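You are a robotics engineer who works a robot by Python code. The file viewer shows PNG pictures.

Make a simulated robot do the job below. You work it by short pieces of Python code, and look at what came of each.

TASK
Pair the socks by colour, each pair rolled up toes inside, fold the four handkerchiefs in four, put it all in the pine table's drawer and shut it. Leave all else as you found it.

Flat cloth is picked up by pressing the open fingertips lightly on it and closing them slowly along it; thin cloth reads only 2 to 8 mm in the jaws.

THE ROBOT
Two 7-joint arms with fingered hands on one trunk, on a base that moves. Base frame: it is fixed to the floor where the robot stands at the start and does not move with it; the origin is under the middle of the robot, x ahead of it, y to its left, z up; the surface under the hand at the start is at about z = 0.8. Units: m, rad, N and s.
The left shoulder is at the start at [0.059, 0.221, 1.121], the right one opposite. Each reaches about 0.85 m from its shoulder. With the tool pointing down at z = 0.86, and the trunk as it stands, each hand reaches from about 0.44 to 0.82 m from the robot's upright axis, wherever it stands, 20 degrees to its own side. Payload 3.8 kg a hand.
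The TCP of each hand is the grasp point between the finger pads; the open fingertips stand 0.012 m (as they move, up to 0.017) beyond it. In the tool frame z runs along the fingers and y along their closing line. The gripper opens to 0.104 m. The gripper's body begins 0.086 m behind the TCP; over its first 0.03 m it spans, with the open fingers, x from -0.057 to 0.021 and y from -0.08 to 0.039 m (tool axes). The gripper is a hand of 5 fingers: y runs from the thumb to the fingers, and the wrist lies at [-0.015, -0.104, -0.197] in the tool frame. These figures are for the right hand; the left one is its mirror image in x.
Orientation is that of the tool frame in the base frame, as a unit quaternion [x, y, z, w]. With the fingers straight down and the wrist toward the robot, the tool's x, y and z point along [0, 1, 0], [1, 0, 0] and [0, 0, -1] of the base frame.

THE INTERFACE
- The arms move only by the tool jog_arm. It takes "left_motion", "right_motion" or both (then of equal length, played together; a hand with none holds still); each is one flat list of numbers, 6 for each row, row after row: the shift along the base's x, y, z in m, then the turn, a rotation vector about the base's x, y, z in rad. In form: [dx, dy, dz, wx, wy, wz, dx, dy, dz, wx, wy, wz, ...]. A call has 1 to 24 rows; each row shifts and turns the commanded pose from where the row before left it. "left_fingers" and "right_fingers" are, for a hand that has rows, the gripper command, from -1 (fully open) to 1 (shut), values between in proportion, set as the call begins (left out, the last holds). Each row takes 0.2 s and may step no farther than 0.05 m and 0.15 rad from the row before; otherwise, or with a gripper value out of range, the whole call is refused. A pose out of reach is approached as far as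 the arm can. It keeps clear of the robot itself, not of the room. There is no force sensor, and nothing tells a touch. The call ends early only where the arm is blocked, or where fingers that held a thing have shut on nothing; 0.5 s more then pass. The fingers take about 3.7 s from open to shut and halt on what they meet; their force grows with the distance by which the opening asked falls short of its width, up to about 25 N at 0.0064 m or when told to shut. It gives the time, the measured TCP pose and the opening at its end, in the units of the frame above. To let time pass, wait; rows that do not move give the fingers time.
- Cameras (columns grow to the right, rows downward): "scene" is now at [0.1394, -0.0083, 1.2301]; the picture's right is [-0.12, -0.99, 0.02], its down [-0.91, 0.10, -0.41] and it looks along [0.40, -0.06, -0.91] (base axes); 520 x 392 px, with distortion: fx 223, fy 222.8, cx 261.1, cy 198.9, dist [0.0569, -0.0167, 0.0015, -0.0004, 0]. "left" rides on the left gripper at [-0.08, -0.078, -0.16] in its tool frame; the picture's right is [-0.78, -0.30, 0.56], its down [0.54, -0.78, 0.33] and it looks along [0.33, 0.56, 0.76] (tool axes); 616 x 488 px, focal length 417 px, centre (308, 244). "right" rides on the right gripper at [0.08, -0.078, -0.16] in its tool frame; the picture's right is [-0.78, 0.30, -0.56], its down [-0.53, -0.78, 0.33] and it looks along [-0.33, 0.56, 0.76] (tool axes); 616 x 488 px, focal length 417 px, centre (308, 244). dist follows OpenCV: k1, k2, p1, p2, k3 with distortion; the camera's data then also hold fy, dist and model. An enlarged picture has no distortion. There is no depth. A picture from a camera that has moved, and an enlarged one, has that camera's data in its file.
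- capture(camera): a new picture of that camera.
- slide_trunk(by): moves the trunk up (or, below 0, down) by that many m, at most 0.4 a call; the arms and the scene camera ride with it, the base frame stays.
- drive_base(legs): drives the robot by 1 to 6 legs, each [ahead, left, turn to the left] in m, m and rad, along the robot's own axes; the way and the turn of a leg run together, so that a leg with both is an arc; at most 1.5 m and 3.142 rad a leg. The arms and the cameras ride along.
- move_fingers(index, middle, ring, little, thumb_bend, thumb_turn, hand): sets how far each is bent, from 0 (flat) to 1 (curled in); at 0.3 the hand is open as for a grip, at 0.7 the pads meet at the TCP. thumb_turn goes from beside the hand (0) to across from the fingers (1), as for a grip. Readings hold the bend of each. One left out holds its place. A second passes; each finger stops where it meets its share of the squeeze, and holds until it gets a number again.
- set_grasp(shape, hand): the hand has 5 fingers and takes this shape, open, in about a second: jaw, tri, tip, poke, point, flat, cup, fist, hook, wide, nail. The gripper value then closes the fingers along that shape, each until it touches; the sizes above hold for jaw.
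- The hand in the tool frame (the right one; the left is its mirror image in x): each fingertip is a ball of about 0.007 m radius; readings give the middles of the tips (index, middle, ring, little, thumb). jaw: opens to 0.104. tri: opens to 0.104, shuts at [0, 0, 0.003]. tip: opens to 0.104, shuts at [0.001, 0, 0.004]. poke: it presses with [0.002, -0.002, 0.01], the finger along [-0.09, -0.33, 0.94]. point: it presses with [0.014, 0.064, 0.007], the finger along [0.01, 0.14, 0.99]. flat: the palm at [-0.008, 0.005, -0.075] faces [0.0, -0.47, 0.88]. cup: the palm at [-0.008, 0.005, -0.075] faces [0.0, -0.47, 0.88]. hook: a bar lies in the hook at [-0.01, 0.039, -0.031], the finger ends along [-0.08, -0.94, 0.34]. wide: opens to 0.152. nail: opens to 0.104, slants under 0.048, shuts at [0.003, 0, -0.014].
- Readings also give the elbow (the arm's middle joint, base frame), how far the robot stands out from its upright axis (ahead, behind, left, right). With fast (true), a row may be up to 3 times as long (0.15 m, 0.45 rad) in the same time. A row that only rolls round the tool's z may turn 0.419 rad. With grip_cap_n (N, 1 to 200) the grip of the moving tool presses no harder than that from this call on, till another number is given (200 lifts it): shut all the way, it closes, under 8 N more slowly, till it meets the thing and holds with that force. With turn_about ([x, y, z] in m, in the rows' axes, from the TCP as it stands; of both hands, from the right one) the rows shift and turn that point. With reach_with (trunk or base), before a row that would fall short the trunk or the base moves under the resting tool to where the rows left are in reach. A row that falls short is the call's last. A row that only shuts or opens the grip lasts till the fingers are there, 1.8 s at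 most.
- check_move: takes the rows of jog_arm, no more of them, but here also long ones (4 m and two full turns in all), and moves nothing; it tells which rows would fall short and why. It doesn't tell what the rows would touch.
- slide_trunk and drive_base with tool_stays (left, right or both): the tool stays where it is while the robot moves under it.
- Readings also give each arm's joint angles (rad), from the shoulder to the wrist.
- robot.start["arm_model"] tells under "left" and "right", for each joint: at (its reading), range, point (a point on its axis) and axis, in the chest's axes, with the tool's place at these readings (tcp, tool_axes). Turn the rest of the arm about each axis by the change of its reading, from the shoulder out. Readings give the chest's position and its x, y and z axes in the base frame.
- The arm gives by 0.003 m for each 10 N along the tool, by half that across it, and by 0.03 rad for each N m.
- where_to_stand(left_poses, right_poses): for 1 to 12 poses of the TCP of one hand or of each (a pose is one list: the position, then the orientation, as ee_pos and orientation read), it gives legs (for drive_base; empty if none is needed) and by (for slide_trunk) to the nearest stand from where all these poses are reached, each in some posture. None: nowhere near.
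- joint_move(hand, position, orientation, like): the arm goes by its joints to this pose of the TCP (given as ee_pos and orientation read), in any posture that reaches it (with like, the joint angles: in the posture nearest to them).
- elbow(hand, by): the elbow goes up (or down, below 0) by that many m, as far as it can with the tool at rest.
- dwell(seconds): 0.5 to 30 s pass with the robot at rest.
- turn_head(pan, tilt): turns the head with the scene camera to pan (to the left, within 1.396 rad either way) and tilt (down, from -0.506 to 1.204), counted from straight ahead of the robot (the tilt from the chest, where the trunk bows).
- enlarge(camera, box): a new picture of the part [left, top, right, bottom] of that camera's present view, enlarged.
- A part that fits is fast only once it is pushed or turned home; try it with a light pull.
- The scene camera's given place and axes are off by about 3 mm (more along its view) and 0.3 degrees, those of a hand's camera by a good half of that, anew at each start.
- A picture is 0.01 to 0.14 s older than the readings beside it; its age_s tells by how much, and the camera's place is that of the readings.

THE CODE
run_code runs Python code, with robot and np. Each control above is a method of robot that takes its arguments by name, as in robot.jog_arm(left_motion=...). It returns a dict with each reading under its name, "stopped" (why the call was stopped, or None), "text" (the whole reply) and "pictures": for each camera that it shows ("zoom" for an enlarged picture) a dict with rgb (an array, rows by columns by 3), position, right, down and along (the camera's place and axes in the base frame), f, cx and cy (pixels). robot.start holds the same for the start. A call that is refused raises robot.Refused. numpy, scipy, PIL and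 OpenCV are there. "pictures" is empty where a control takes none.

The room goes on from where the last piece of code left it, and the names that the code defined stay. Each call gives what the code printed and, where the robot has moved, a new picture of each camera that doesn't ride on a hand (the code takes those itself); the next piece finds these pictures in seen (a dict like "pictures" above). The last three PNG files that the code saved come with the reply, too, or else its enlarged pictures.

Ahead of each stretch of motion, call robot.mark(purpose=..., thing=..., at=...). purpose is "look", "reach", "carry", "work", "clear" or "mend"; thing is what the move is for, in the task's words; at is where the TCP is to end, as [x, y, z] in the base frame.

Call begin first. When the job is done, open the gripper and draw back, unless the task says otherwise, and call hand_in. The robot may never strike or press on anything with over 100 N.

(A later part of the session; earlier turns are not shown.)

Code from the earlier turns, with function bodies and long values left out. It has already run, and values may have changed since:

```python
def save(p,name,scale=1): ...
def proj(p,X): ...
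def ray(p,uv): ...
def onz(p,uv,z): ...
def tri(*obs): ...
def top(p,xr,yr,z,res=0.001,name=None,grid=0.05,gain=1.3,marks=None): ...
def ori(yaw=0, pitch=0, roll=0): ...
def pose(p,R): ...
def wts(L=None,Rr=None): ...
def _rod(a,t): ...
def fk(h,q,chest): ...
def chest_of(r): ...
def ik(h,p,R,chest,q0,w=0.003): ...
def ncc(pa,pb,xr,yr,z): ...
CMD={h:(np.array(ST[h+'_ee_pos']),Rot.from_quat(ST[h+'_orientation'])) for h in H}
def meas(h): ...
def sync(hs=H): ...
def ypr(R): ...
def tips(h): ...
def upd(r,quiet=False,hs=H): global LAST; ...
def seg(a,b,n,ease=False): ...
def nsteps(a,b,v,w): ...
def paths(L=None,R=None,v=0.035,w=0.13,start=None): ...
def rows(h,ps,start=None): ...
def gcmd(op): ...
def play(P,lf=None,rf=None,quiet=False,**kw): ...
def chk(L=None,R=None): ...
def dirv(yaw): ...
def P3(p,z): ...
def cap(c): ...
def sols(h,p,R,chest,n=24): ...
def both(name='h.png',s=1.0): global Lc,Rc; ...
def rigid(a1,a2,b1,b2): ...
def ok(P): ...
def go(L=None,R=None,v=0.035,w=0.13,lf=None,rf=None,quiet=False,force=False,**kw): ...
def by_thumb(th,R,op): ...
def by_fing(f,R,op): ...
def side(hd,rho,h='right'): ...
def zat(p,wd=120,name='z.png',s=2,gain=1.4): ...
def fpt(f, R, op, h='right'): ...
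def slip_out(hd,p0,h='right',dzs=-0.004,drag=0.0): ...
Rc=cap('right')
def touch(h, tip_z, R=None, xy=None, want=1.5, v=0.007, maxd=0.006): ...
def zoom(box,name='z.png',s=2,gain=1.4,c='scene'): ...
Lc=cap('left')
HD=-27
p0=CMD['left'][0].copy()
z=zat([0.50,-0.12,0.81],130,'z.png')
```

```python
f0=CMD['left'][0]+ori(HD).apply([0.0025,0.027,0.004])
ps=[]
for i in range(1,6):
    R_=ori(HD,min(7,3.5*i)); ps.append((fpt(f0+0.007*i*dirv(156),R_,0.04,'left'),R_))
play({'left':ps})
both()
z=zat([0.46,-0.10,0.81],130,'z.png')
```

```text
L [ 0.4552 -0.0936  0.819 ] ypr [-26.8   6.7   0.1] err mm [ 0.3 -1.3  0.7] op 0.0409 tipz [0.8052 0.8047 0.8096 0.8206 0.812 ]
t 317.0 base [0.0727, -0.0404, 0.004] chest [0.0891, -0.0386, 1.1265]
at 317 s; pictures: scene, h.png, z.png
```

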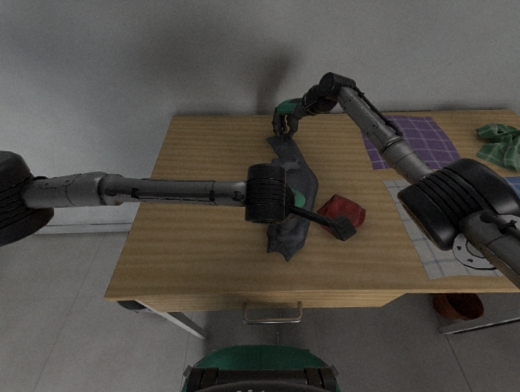

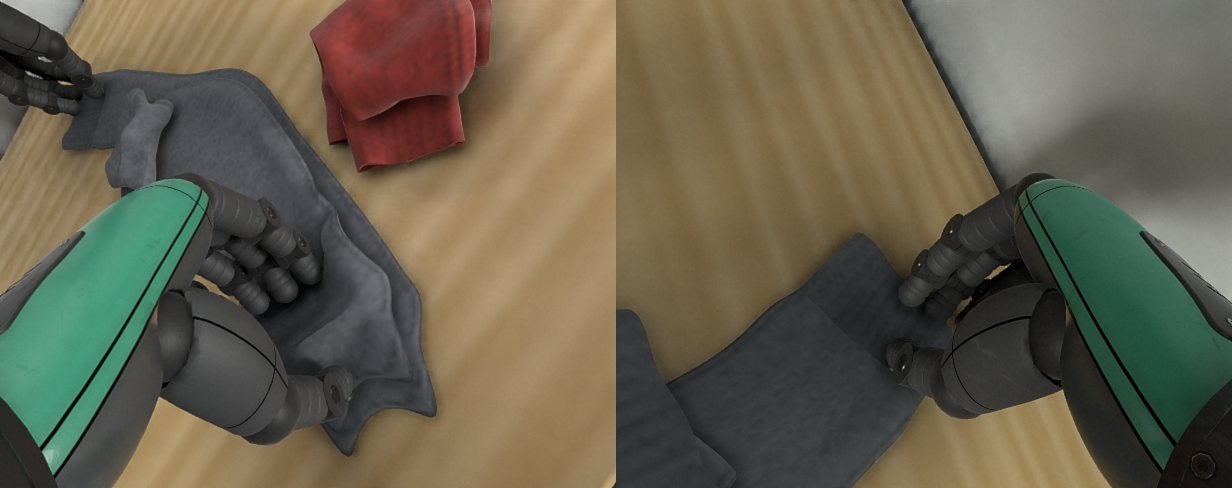

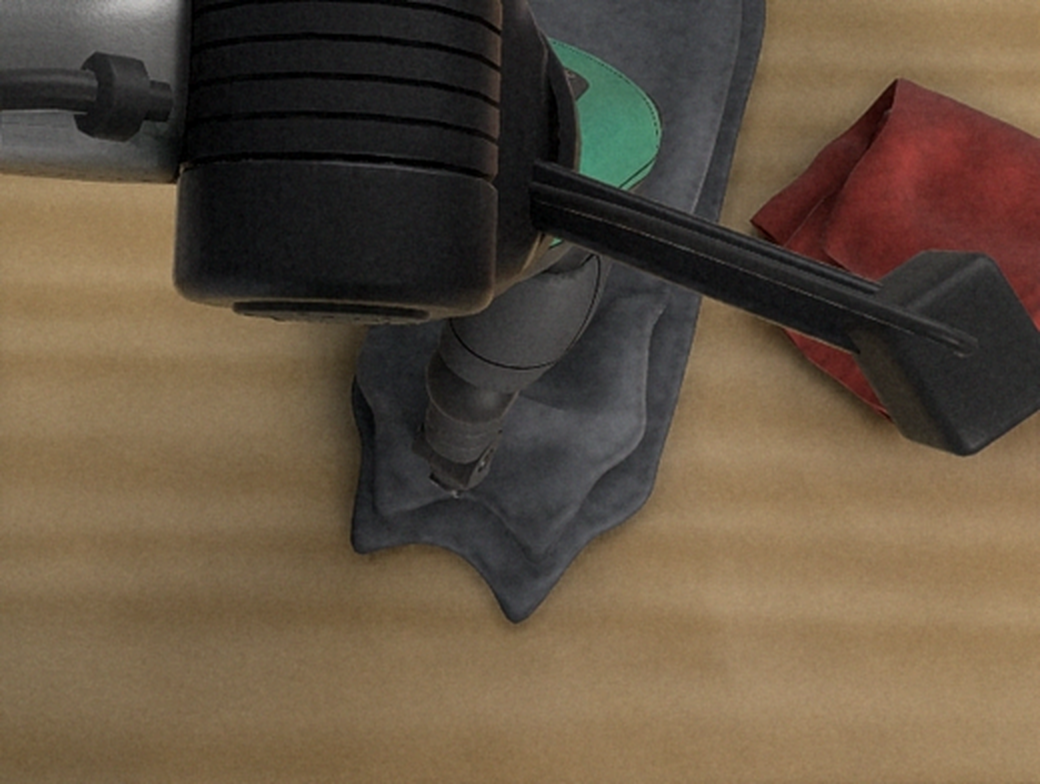

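```python
nA=onz(z,(455/2,498/2),0.811); nB=onz(z,(430/2,542/2),0.804); print(nA,nB)
robot.mark(purpose='clear',thing='grey socks',at=[0.66,-0.36,0.92])
go(R=[((0.785,-0.112,0.86),ori(45,-7)),((0.66,-0.36,0.92),ori(30,0))],v=[0.025,0.045],quiet=True,rf=gcmd(0.04))
HD=-24
th=P3(nA,0.812)+0.016*dirv(HD)+np.array([0,-0.004,0])
pA=by_thumb(th,ori(HD),0.04); print(pA)
robot.mark(purpose='reach',thing='grey socks',at=[float(pA[0]),float(pA[1]),0.8135])
go(L=[(CMD['left'][0]+[0.003,-0.001,0.012],ori(-26,4)),((pA[0],pA[1],0.829),ori(HD))],v=0.02,quiet=True)
touch('left',0.8035,want=2.0)
both()
```

```text
[ 0.4291 -0.0782  0.811 ] [ 0.42   -0.0717  0.804 ]
[ 0.4684 -0.0997  0.815 ]
left give 2.5 tipz [0.8052 0.8051 0.8095 0.8208 0.804 ]
at 322 s; pictures: scene, h.png
```

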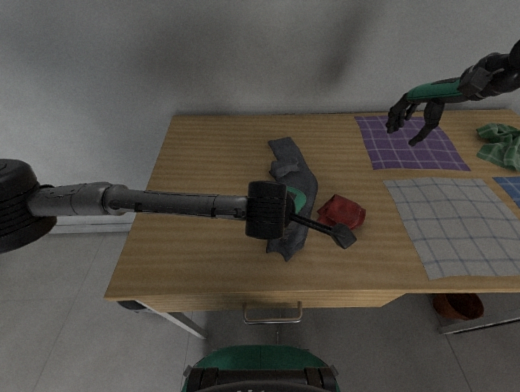

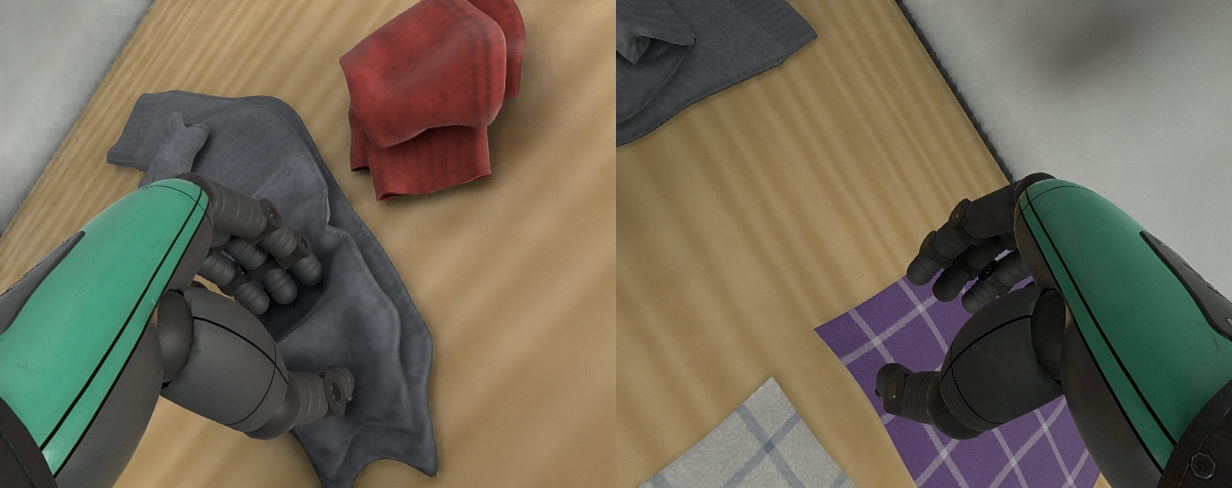

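```python
play({'left':[CMD['left']]*8},lf=1.0)
p=CMD['left'][0].copy()
robot.mark(purpose='work',thing='grey socks',at=[0.52,-0.06,0.90])
go(L=[(p+[0.005,0,0.03],ori(HD)),((0.52,-0.09,0.90),ori(-20))],v=[0.015,0.03])
both()
z=zat([0.55,-0.10,0.85],200,'z.png')
```

```text
L [ 0.4673 -0.1018  0.816 ] ypr [-24.1  -0.2  -0.1] err mm [-1.1 -2.1  2.8] op 0.0 tipz [0.8043 0.8058 0.8077 0.822  0.805 ]
t 325.8 base [0.0728, -0.0404, 0.004] chest [0.0895, -0.0387, 1.1264]
L [ 0.5195 -0.0917  0.8995] ypr [-20.1   0.    0. ] err mm [-0.5 -1.7 -0.5] op 0.0 tipz [0.8869 0.8893 0.8913 0.9056 0.8882]
t 327.5 base [0.0727, -0.0404, 0.004] chest [0.0901, -0.0387, 1.1266]
at 328 s; pictures: scene, h.png, z.png
```

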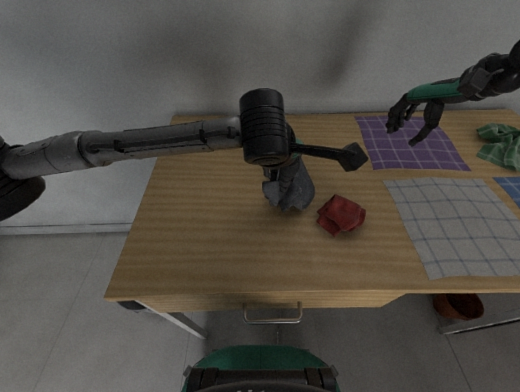

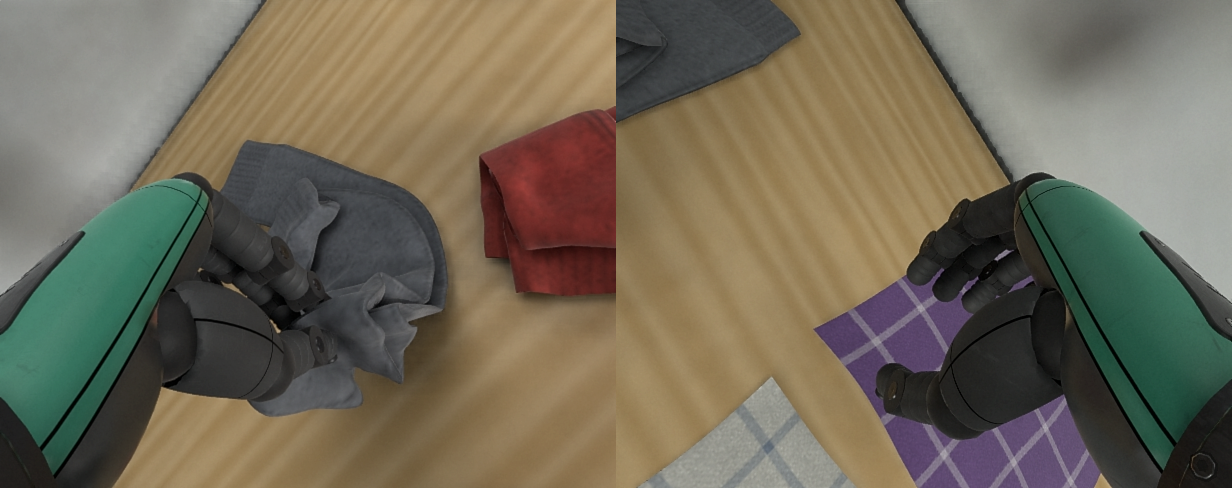

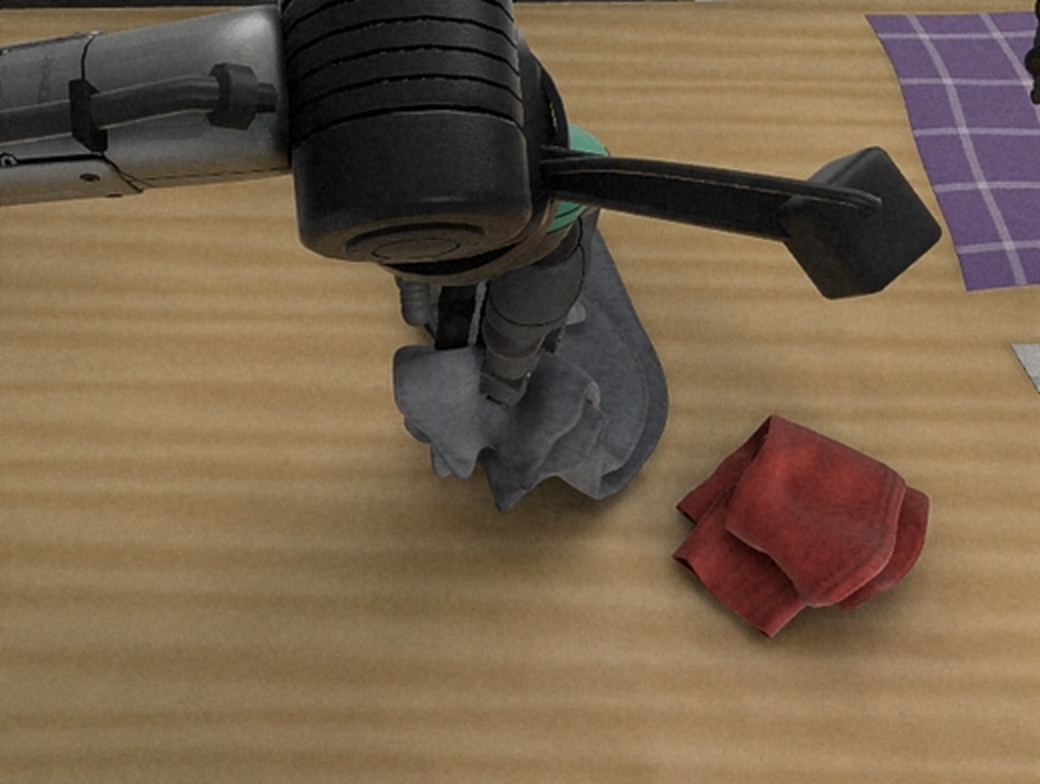

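```python
robot.mark(purpose='work',thing='grey socks',at=[0.47,0.01,1.17])
Lp=[((0.57,-0.07,1.02),ori(-10,-3)),((0.55,-0.04,1.13),ori(0,-8)),((0.48,0.0,1.17),ori(10,-10))]
go(L=Lp,v=0.03)
s=cap('scene'); save(s,'s.png',2)
both()
```

```text
L [ 0.4791 -0.0014  1.1705] ypr [10.2 -9.8 -0.1] err mm [-0.9 -1.4  0.5] op 0.0 tipz [1.1597 1.1598 1.1635 1.1767 1.1577]
t 331.2 base [0.0727, -0.0404, 0.004] chest [0.0902, -0.0388, 1.1268]
at 332 s; pictures: scene, s.png, h.png
```

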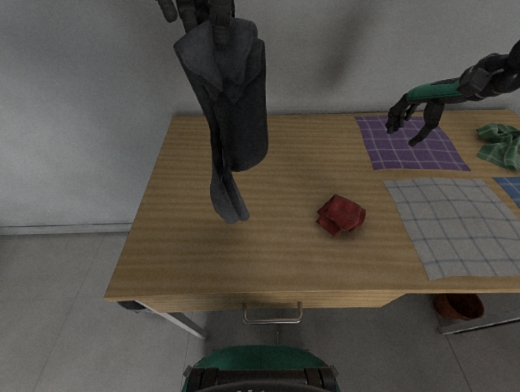

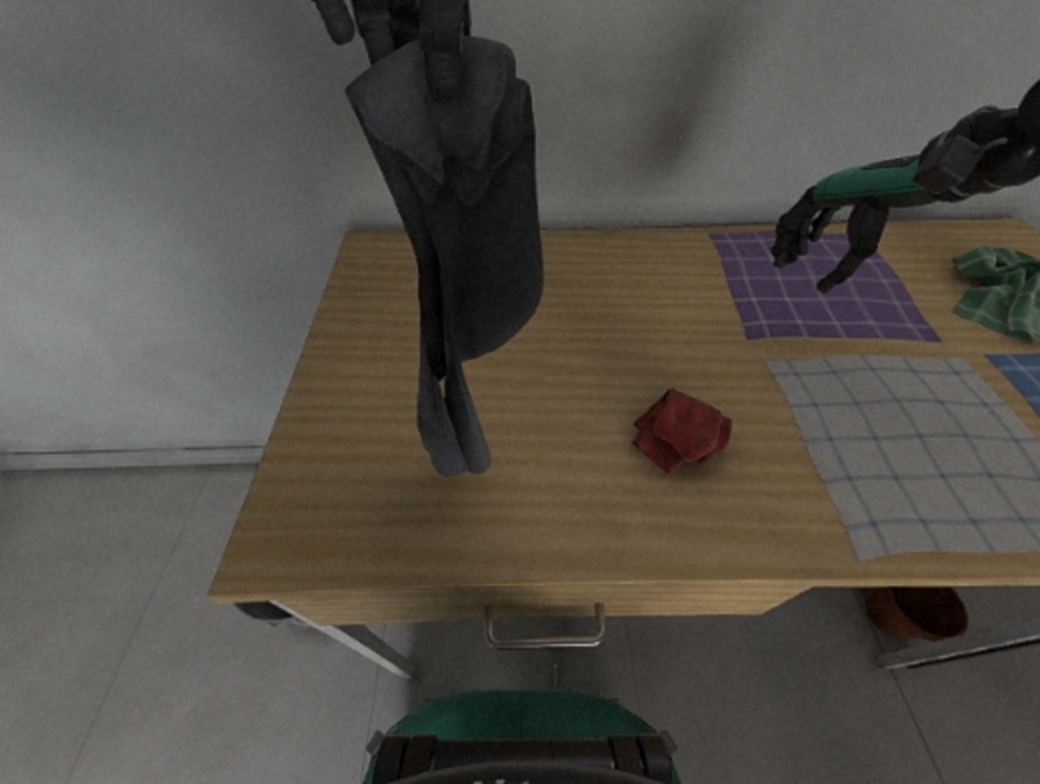

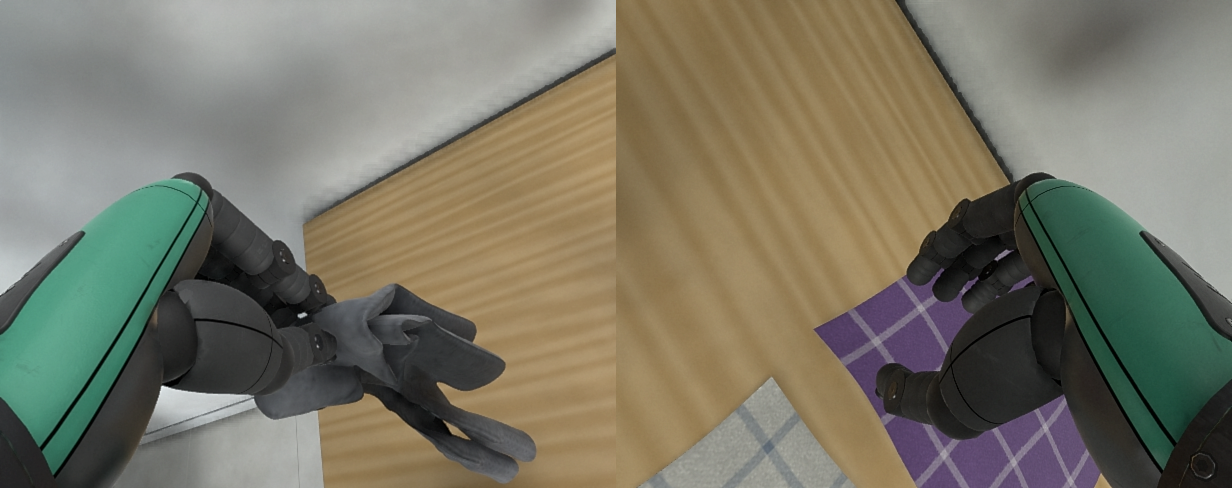

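```python
z=zoom([160,120,320,240],'z.png',2,1.8)
zl=zoom([330,250,616,477],'zl.png',2,1.5,'left')
```

```text
at 334 s; pictures: z.png, zl.png
```

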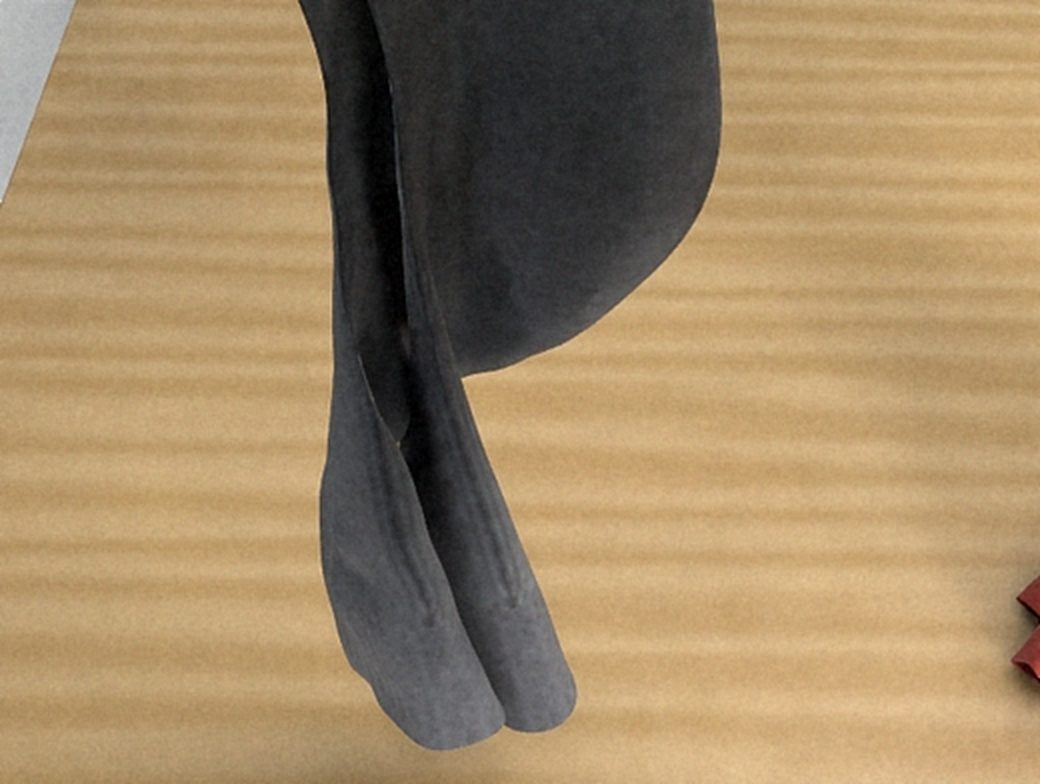

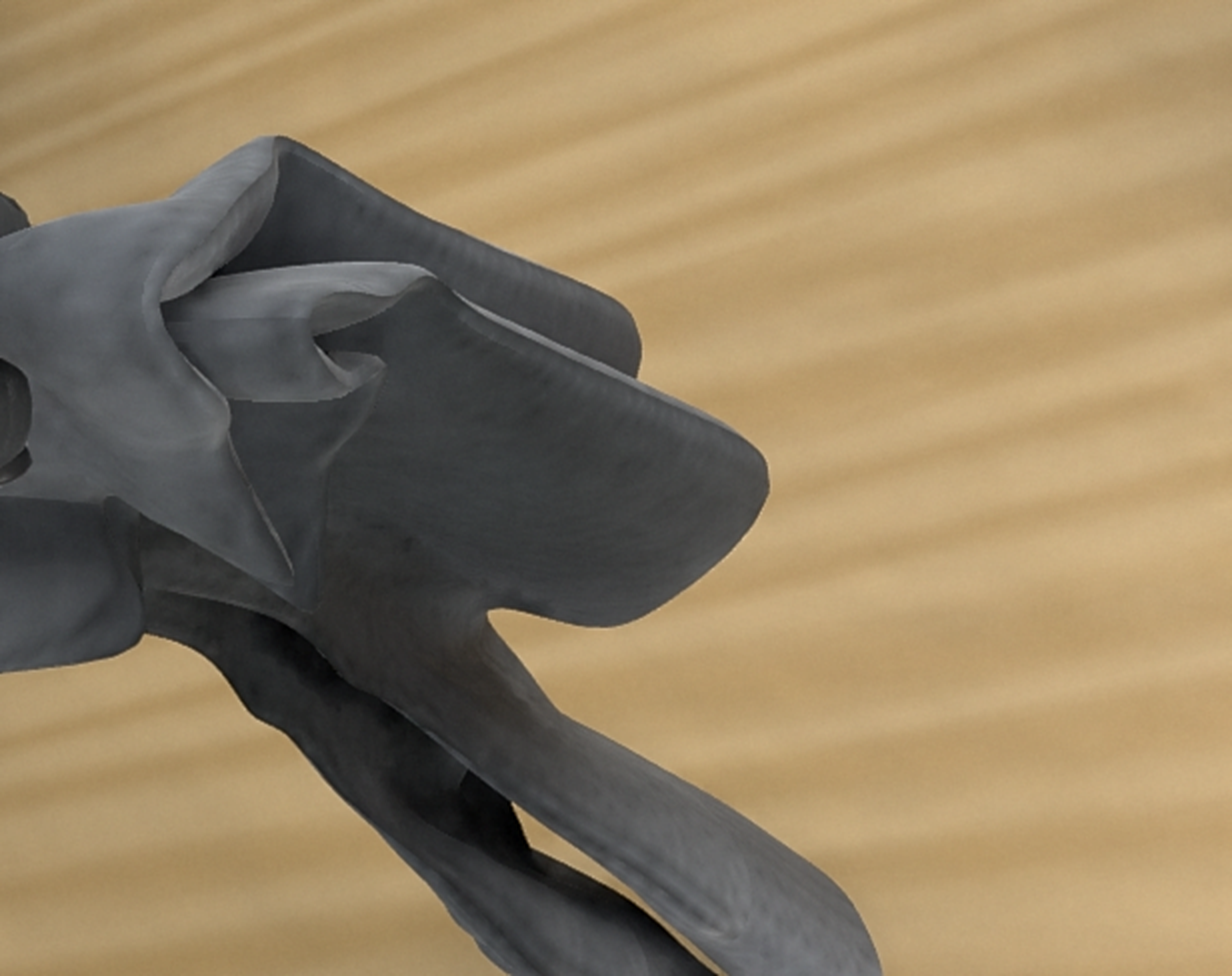

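```python
zl2=zoom([400,360,560,487],'zl.png',2,1.5,'left')
print('B cuff',tri((z,(555/2,728/2)),(Lc,(530,457))))
print('A cuff',tri((z,(450/2,748/2)),(Lc,(510,482))))
print('B heel',tri((z,(700/2,230/2)),(zl,(765/2,490/2))))
print('B notch',tri((z,(462/2,378/2)),(zl,(490/2,612/2))))
print(Lc['position'],z['position'])
```

```text
B cuff (array([ 0.4605, -0.006 ,  0.8179]), [0.00018982028669372938, 0.00018982028669368954])
A cuff (array([0.4412, 0.0201, 0.8374]), [0.0048095927068387235, 0.004809592706838747])
B heel (array([ 0.4898, -0.0488,  1.0088]), [0.0012377346668060636, 0.0012377346668060471])
B notch (array([0.4999, 0.0172, 0.9473]), [0.0034873735066659997, 0.0034873735066659924])
[ 0.3904 -0.0995  1.3149] [ 0.2252 -0.0387  1.2452]
at 334 s; pictures: zl.png
```

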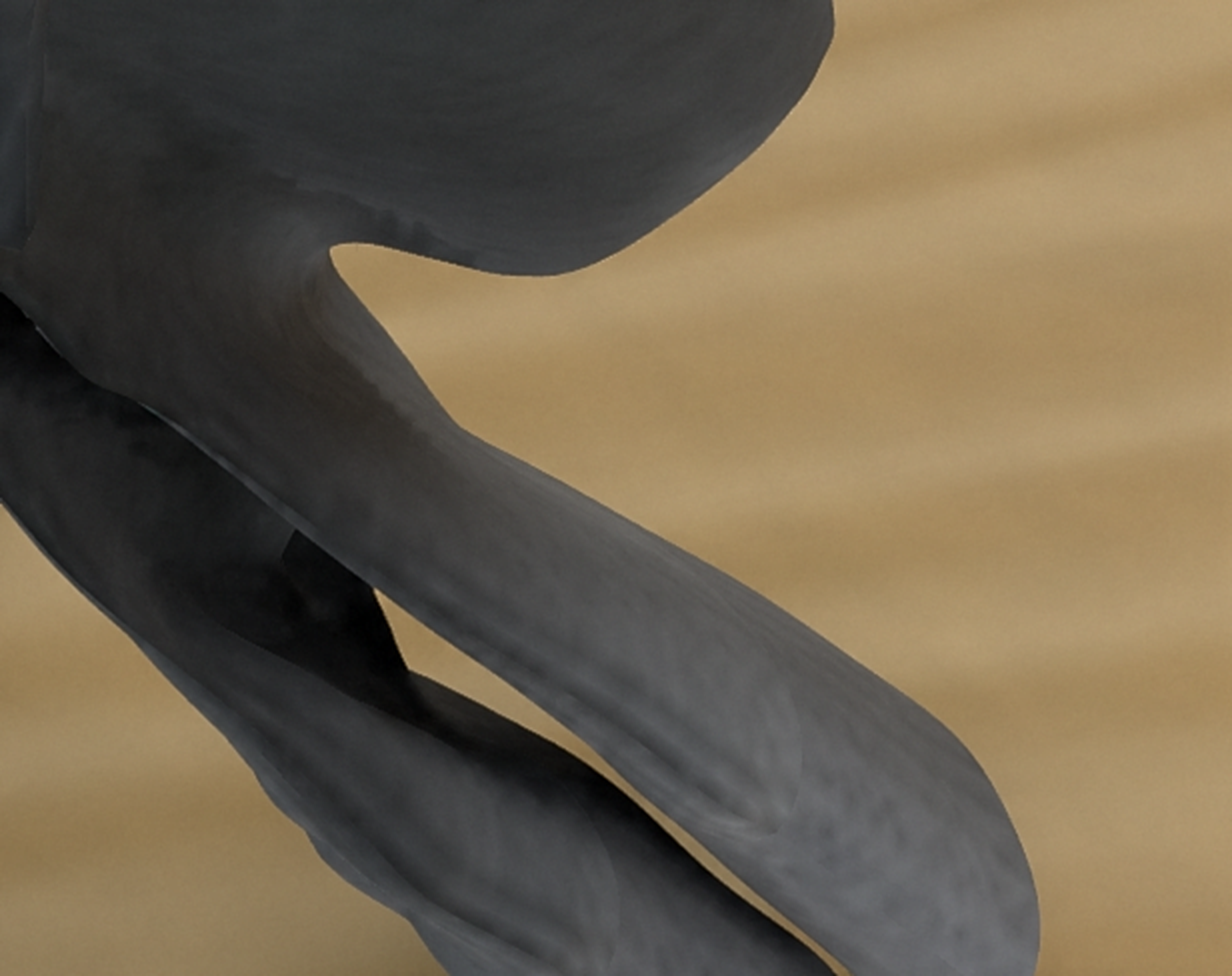

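```python
Lp=[((0.47,0.04,1.165),ori(-75,-8))]
chk(L=Lp)
chk(L=[((0.47,0.04,1.165),ori(-100,-8))])
go(L=Lp,w=0.14)
s=cap('scene'); save(s,'s.png',2)
both()
```

```text
every row is in reach
every row is in reach
L [0.4698 0.0381 1.1635] ypr [-75.   -7.9   0.1] err mm [-0.2 -1.9 -1.5] op 0.0 tipz [1.1527 1.1519 1.1566 1.1698 1.1512]
t 337.7 base [0.0727, -0.0404, 0.004] chest [0.0903, -0.0386, 1.1262]
at 338 s; pictures: scene, s.png, h.png
```

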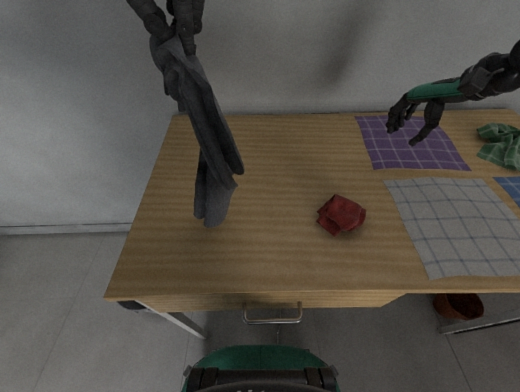

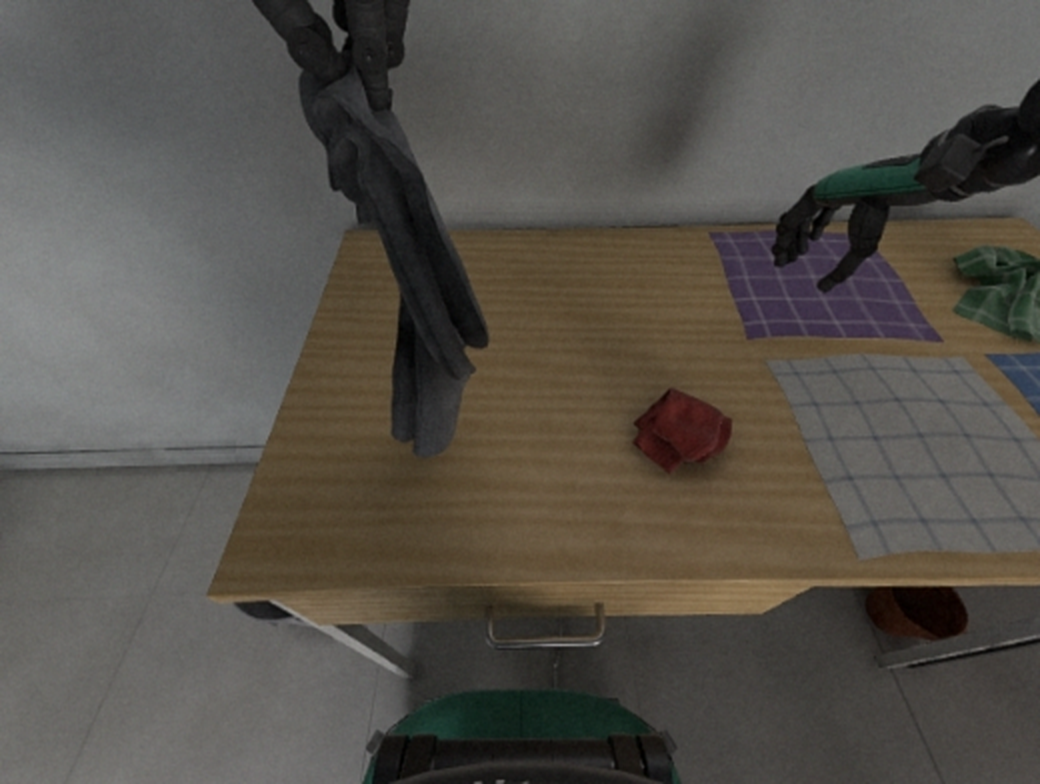

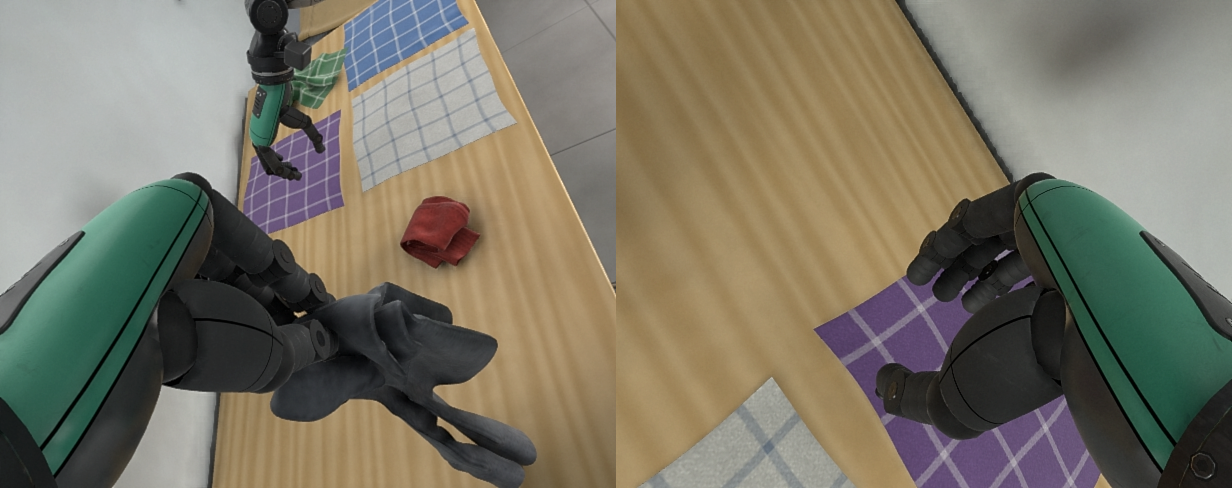

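```python
z=zoom([160,140,280,230],'z.png',2,2.0)
zl=zoom([380,330,580,487],'zl.png',2,1.7,'left')
```

```text
at 338 s; pictures: z.png, zl.png
```

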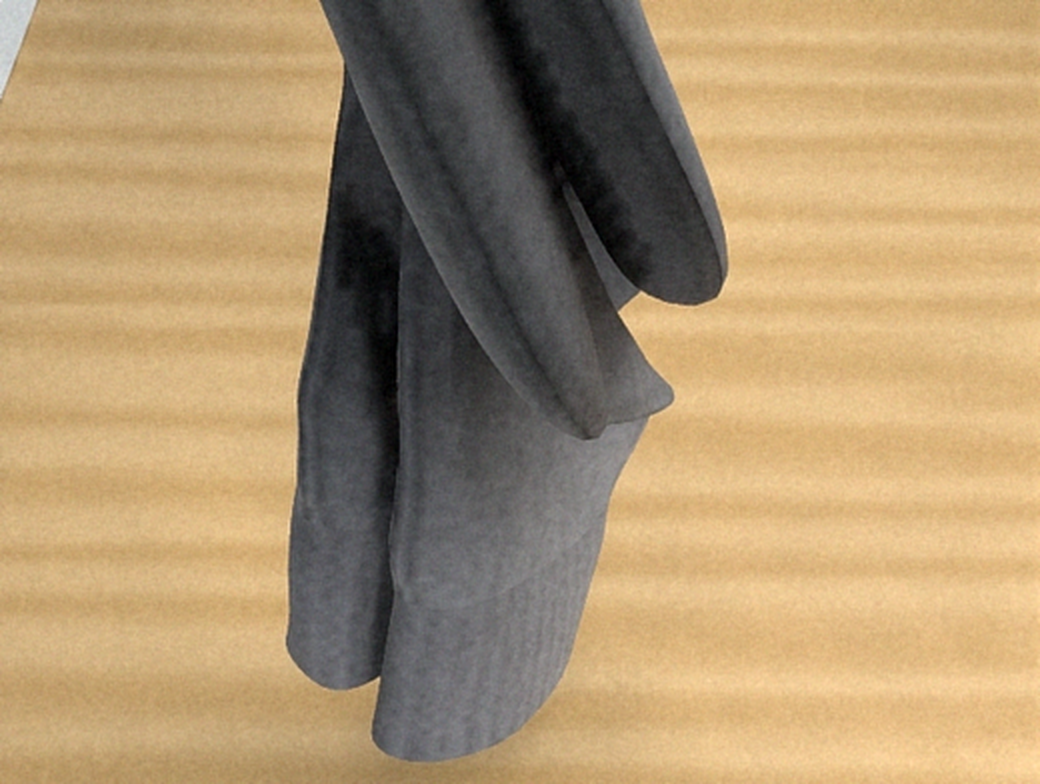

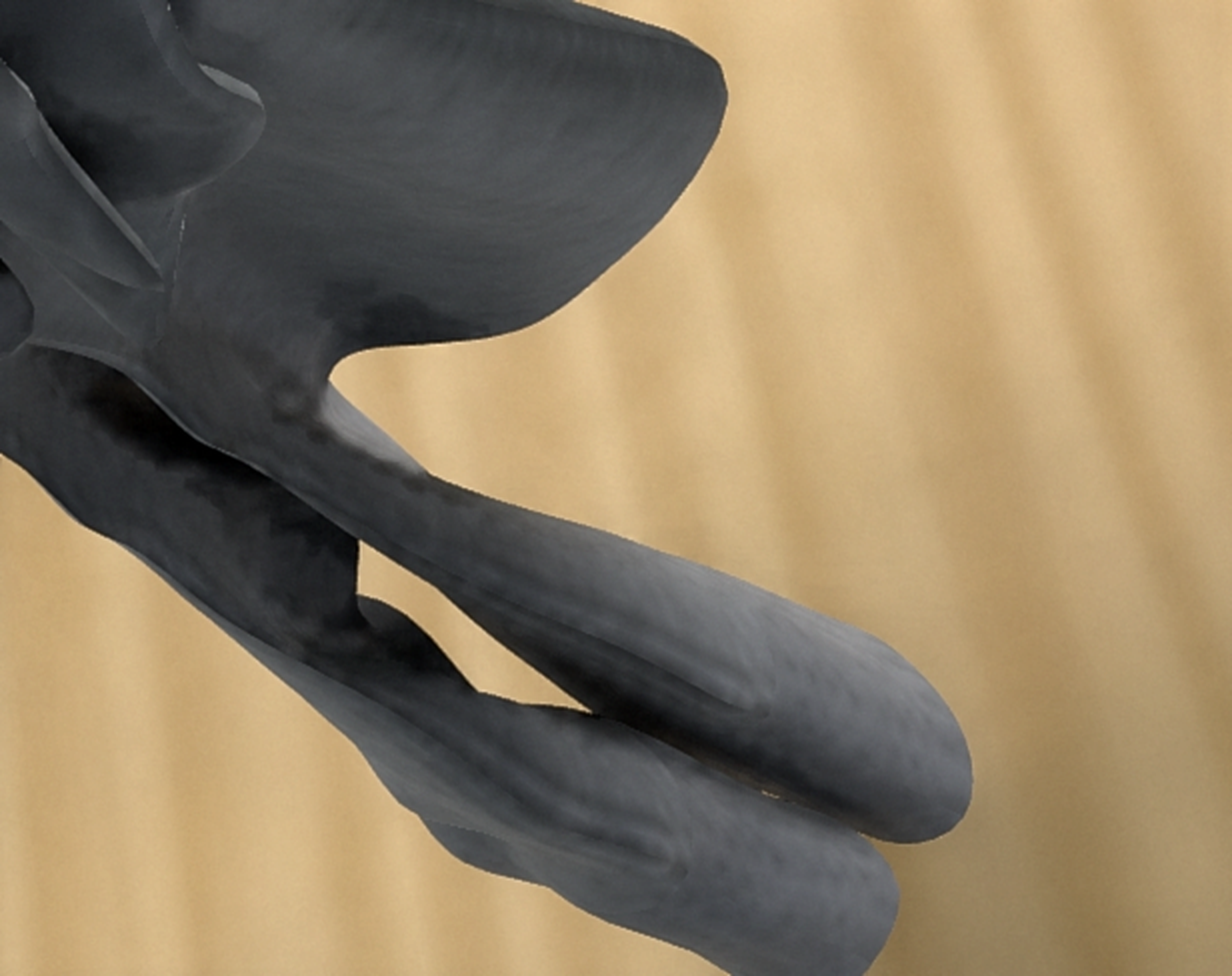

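```python
print('B cuff',tri((z,(400/2,755/2)),(zl,(965/2,800/2))))
print('A cuff',tri((z,(310/2,680/2)),(zl,(890/2,940/2))))
Lp=[((0.455,0.045,1.152),ori(-115,-8)),((0.485,0.04,1.125),ori(-110,-7)),((0.555,0.02,1.07),ori(-85,-6))]
chk(L=Lp+[((0.65,-0.03,0.98),ori(-20,-5)),((0.73,0.0,0.90),ori(25,-10)),((0.68,-0.025,0.86),ori(25,-30)),((0.64,-0.045,0.828),ori(25,-42))])
```

```text
B cuff (array([0.4487, 0.0705, 0.8555]), [0.0017610383493797239, 0.0017610383493797978])
A cuff (array([0.4598, 0.0888, 0.871 ]), [0.0009980312915294698, 0.0009980312915293904])
every row is in reach
at 338 s; pictures: scene
```

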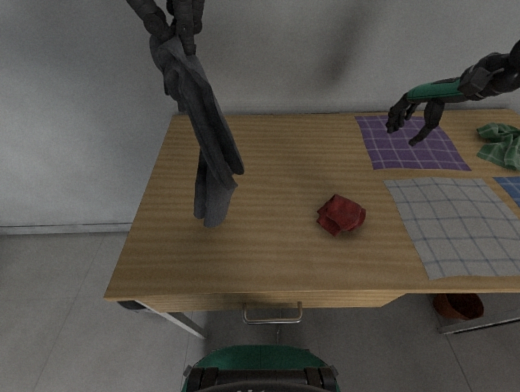

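```python
robot.mark(purpose='work',thing='grey socks',at=[0.55,0.02,1.05])
Lp=[((0.435,0.045,1.148),ori(-115,-8)),((0.47,0.04,1.115),ori(-112,-7)),((0.55,0.02,1.05),ori(-85,-6))]
go(L=Lp,v=0.018,w=0.13)
s=cap('scene'); z=zoom([150,90,330,250],'z.png',2,1.8)
both()
```

```text
L [0.5504 0.0181 1.0489] ypr [-85.4  -6.1   0.1] err mm [ 0.4 -1.9 -1.1] op 0.0 tipz [1.0379 1.0385 1.042  1.0552 1.0369]
t 342.0 base [0.0727, -0.0404, 0.004] chest [0.0895, -0.0384, 1.1283]
at 343 s; pictures: scene, z.png, h.png
```

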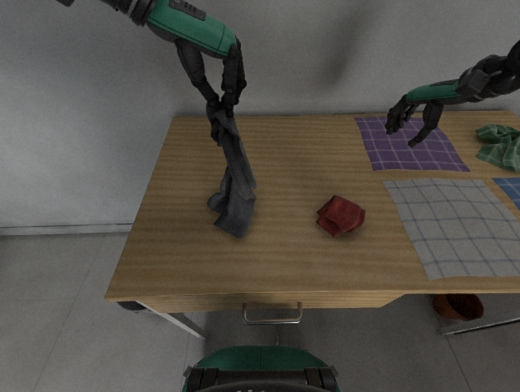

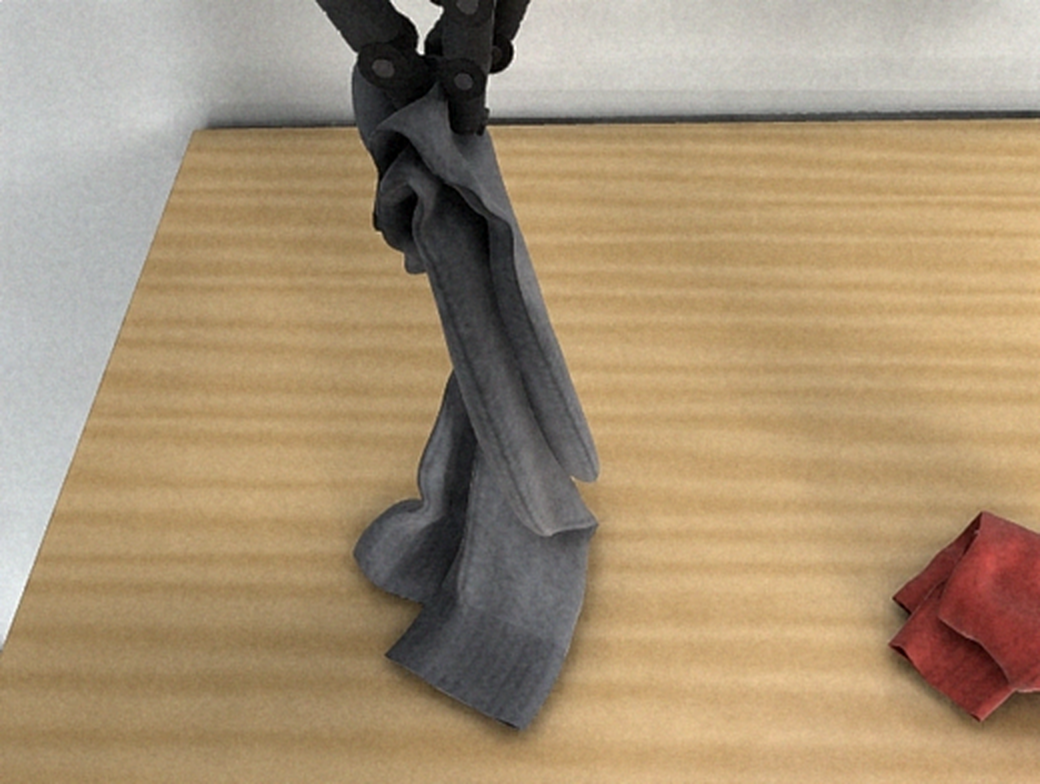

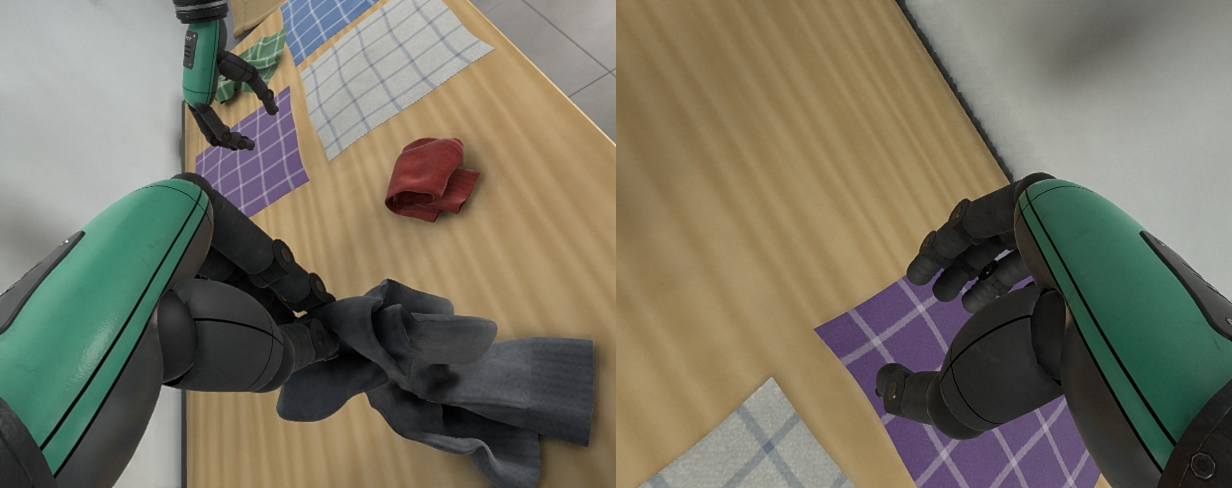

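```python
zl=zoom([380,300,616,487],'zl.png',2,1.7,'left')
z=zoom([195,170,275,245],'z.png',2,1.9)
top(s,(0.40,0.70),(-0.12,0.20),0.805,0.0005,'t.png',gain=1.8)
```

```text
at 343 s; pictures: zl.png, z.png, t.png
```

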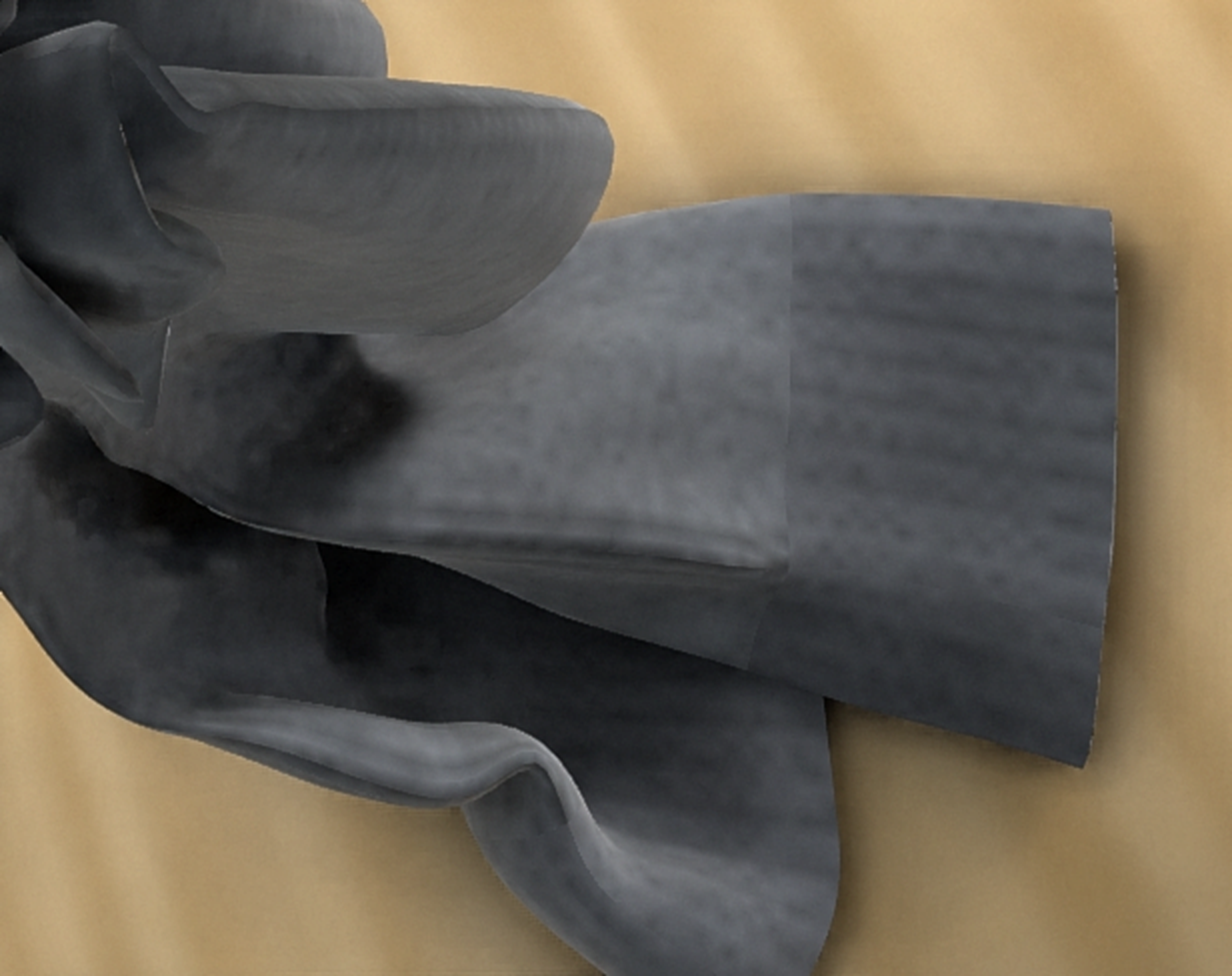

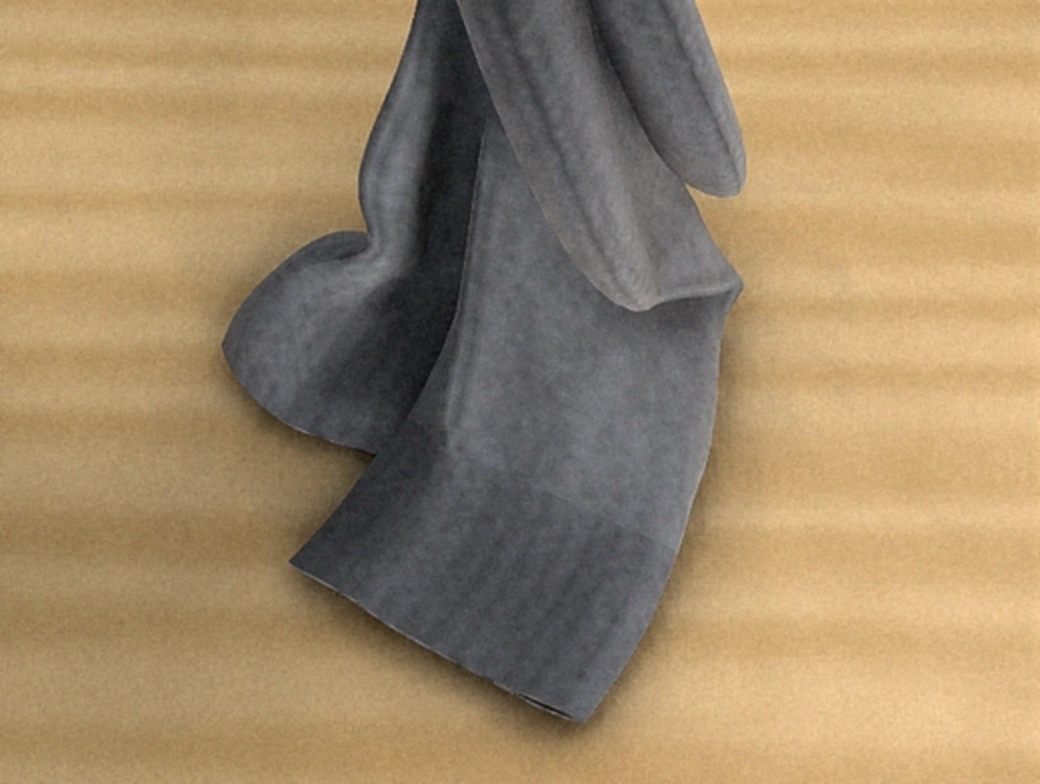

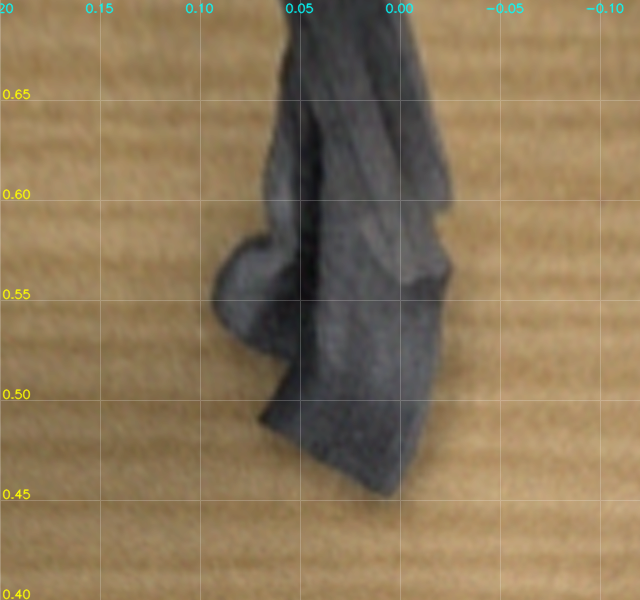

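```python
robot.mark(purpose='work',thing='grey socks',at=[0.72,-0.01,0.94])
Lp=[((0.62,-0.015,1.02),ori(-45,-6)),((0.68,-0.03,0.98),ori(-10,-6)),((0.725,-0.01,0.94),ori(15,-8))]
go(L=Lp,v=0.02,w=0.13)
s=cap('scene'); z=zoom([190,100,350,240],'z.png',2,1.8)
both()
top(Lc,(0.45,0.85),(-0.15,0.15),0.805,0.0005,'t.png',gain=1.5)
```

```text
L [ 0.7242 -0.0116  0.9388] ypr [15.1 -7.8  0.2] err mm [-0.8 -1.6 -1.2] op 0.0 tipz [0.928  0.9287 0.9319 0.9452 0.927 ]
t 346.3 base [0.0727, -0.0404, 0.004] chest [0.0901, -0.0386, 1.126]
at 347 s; pictures: scene, z.png, h.png, t.png
```

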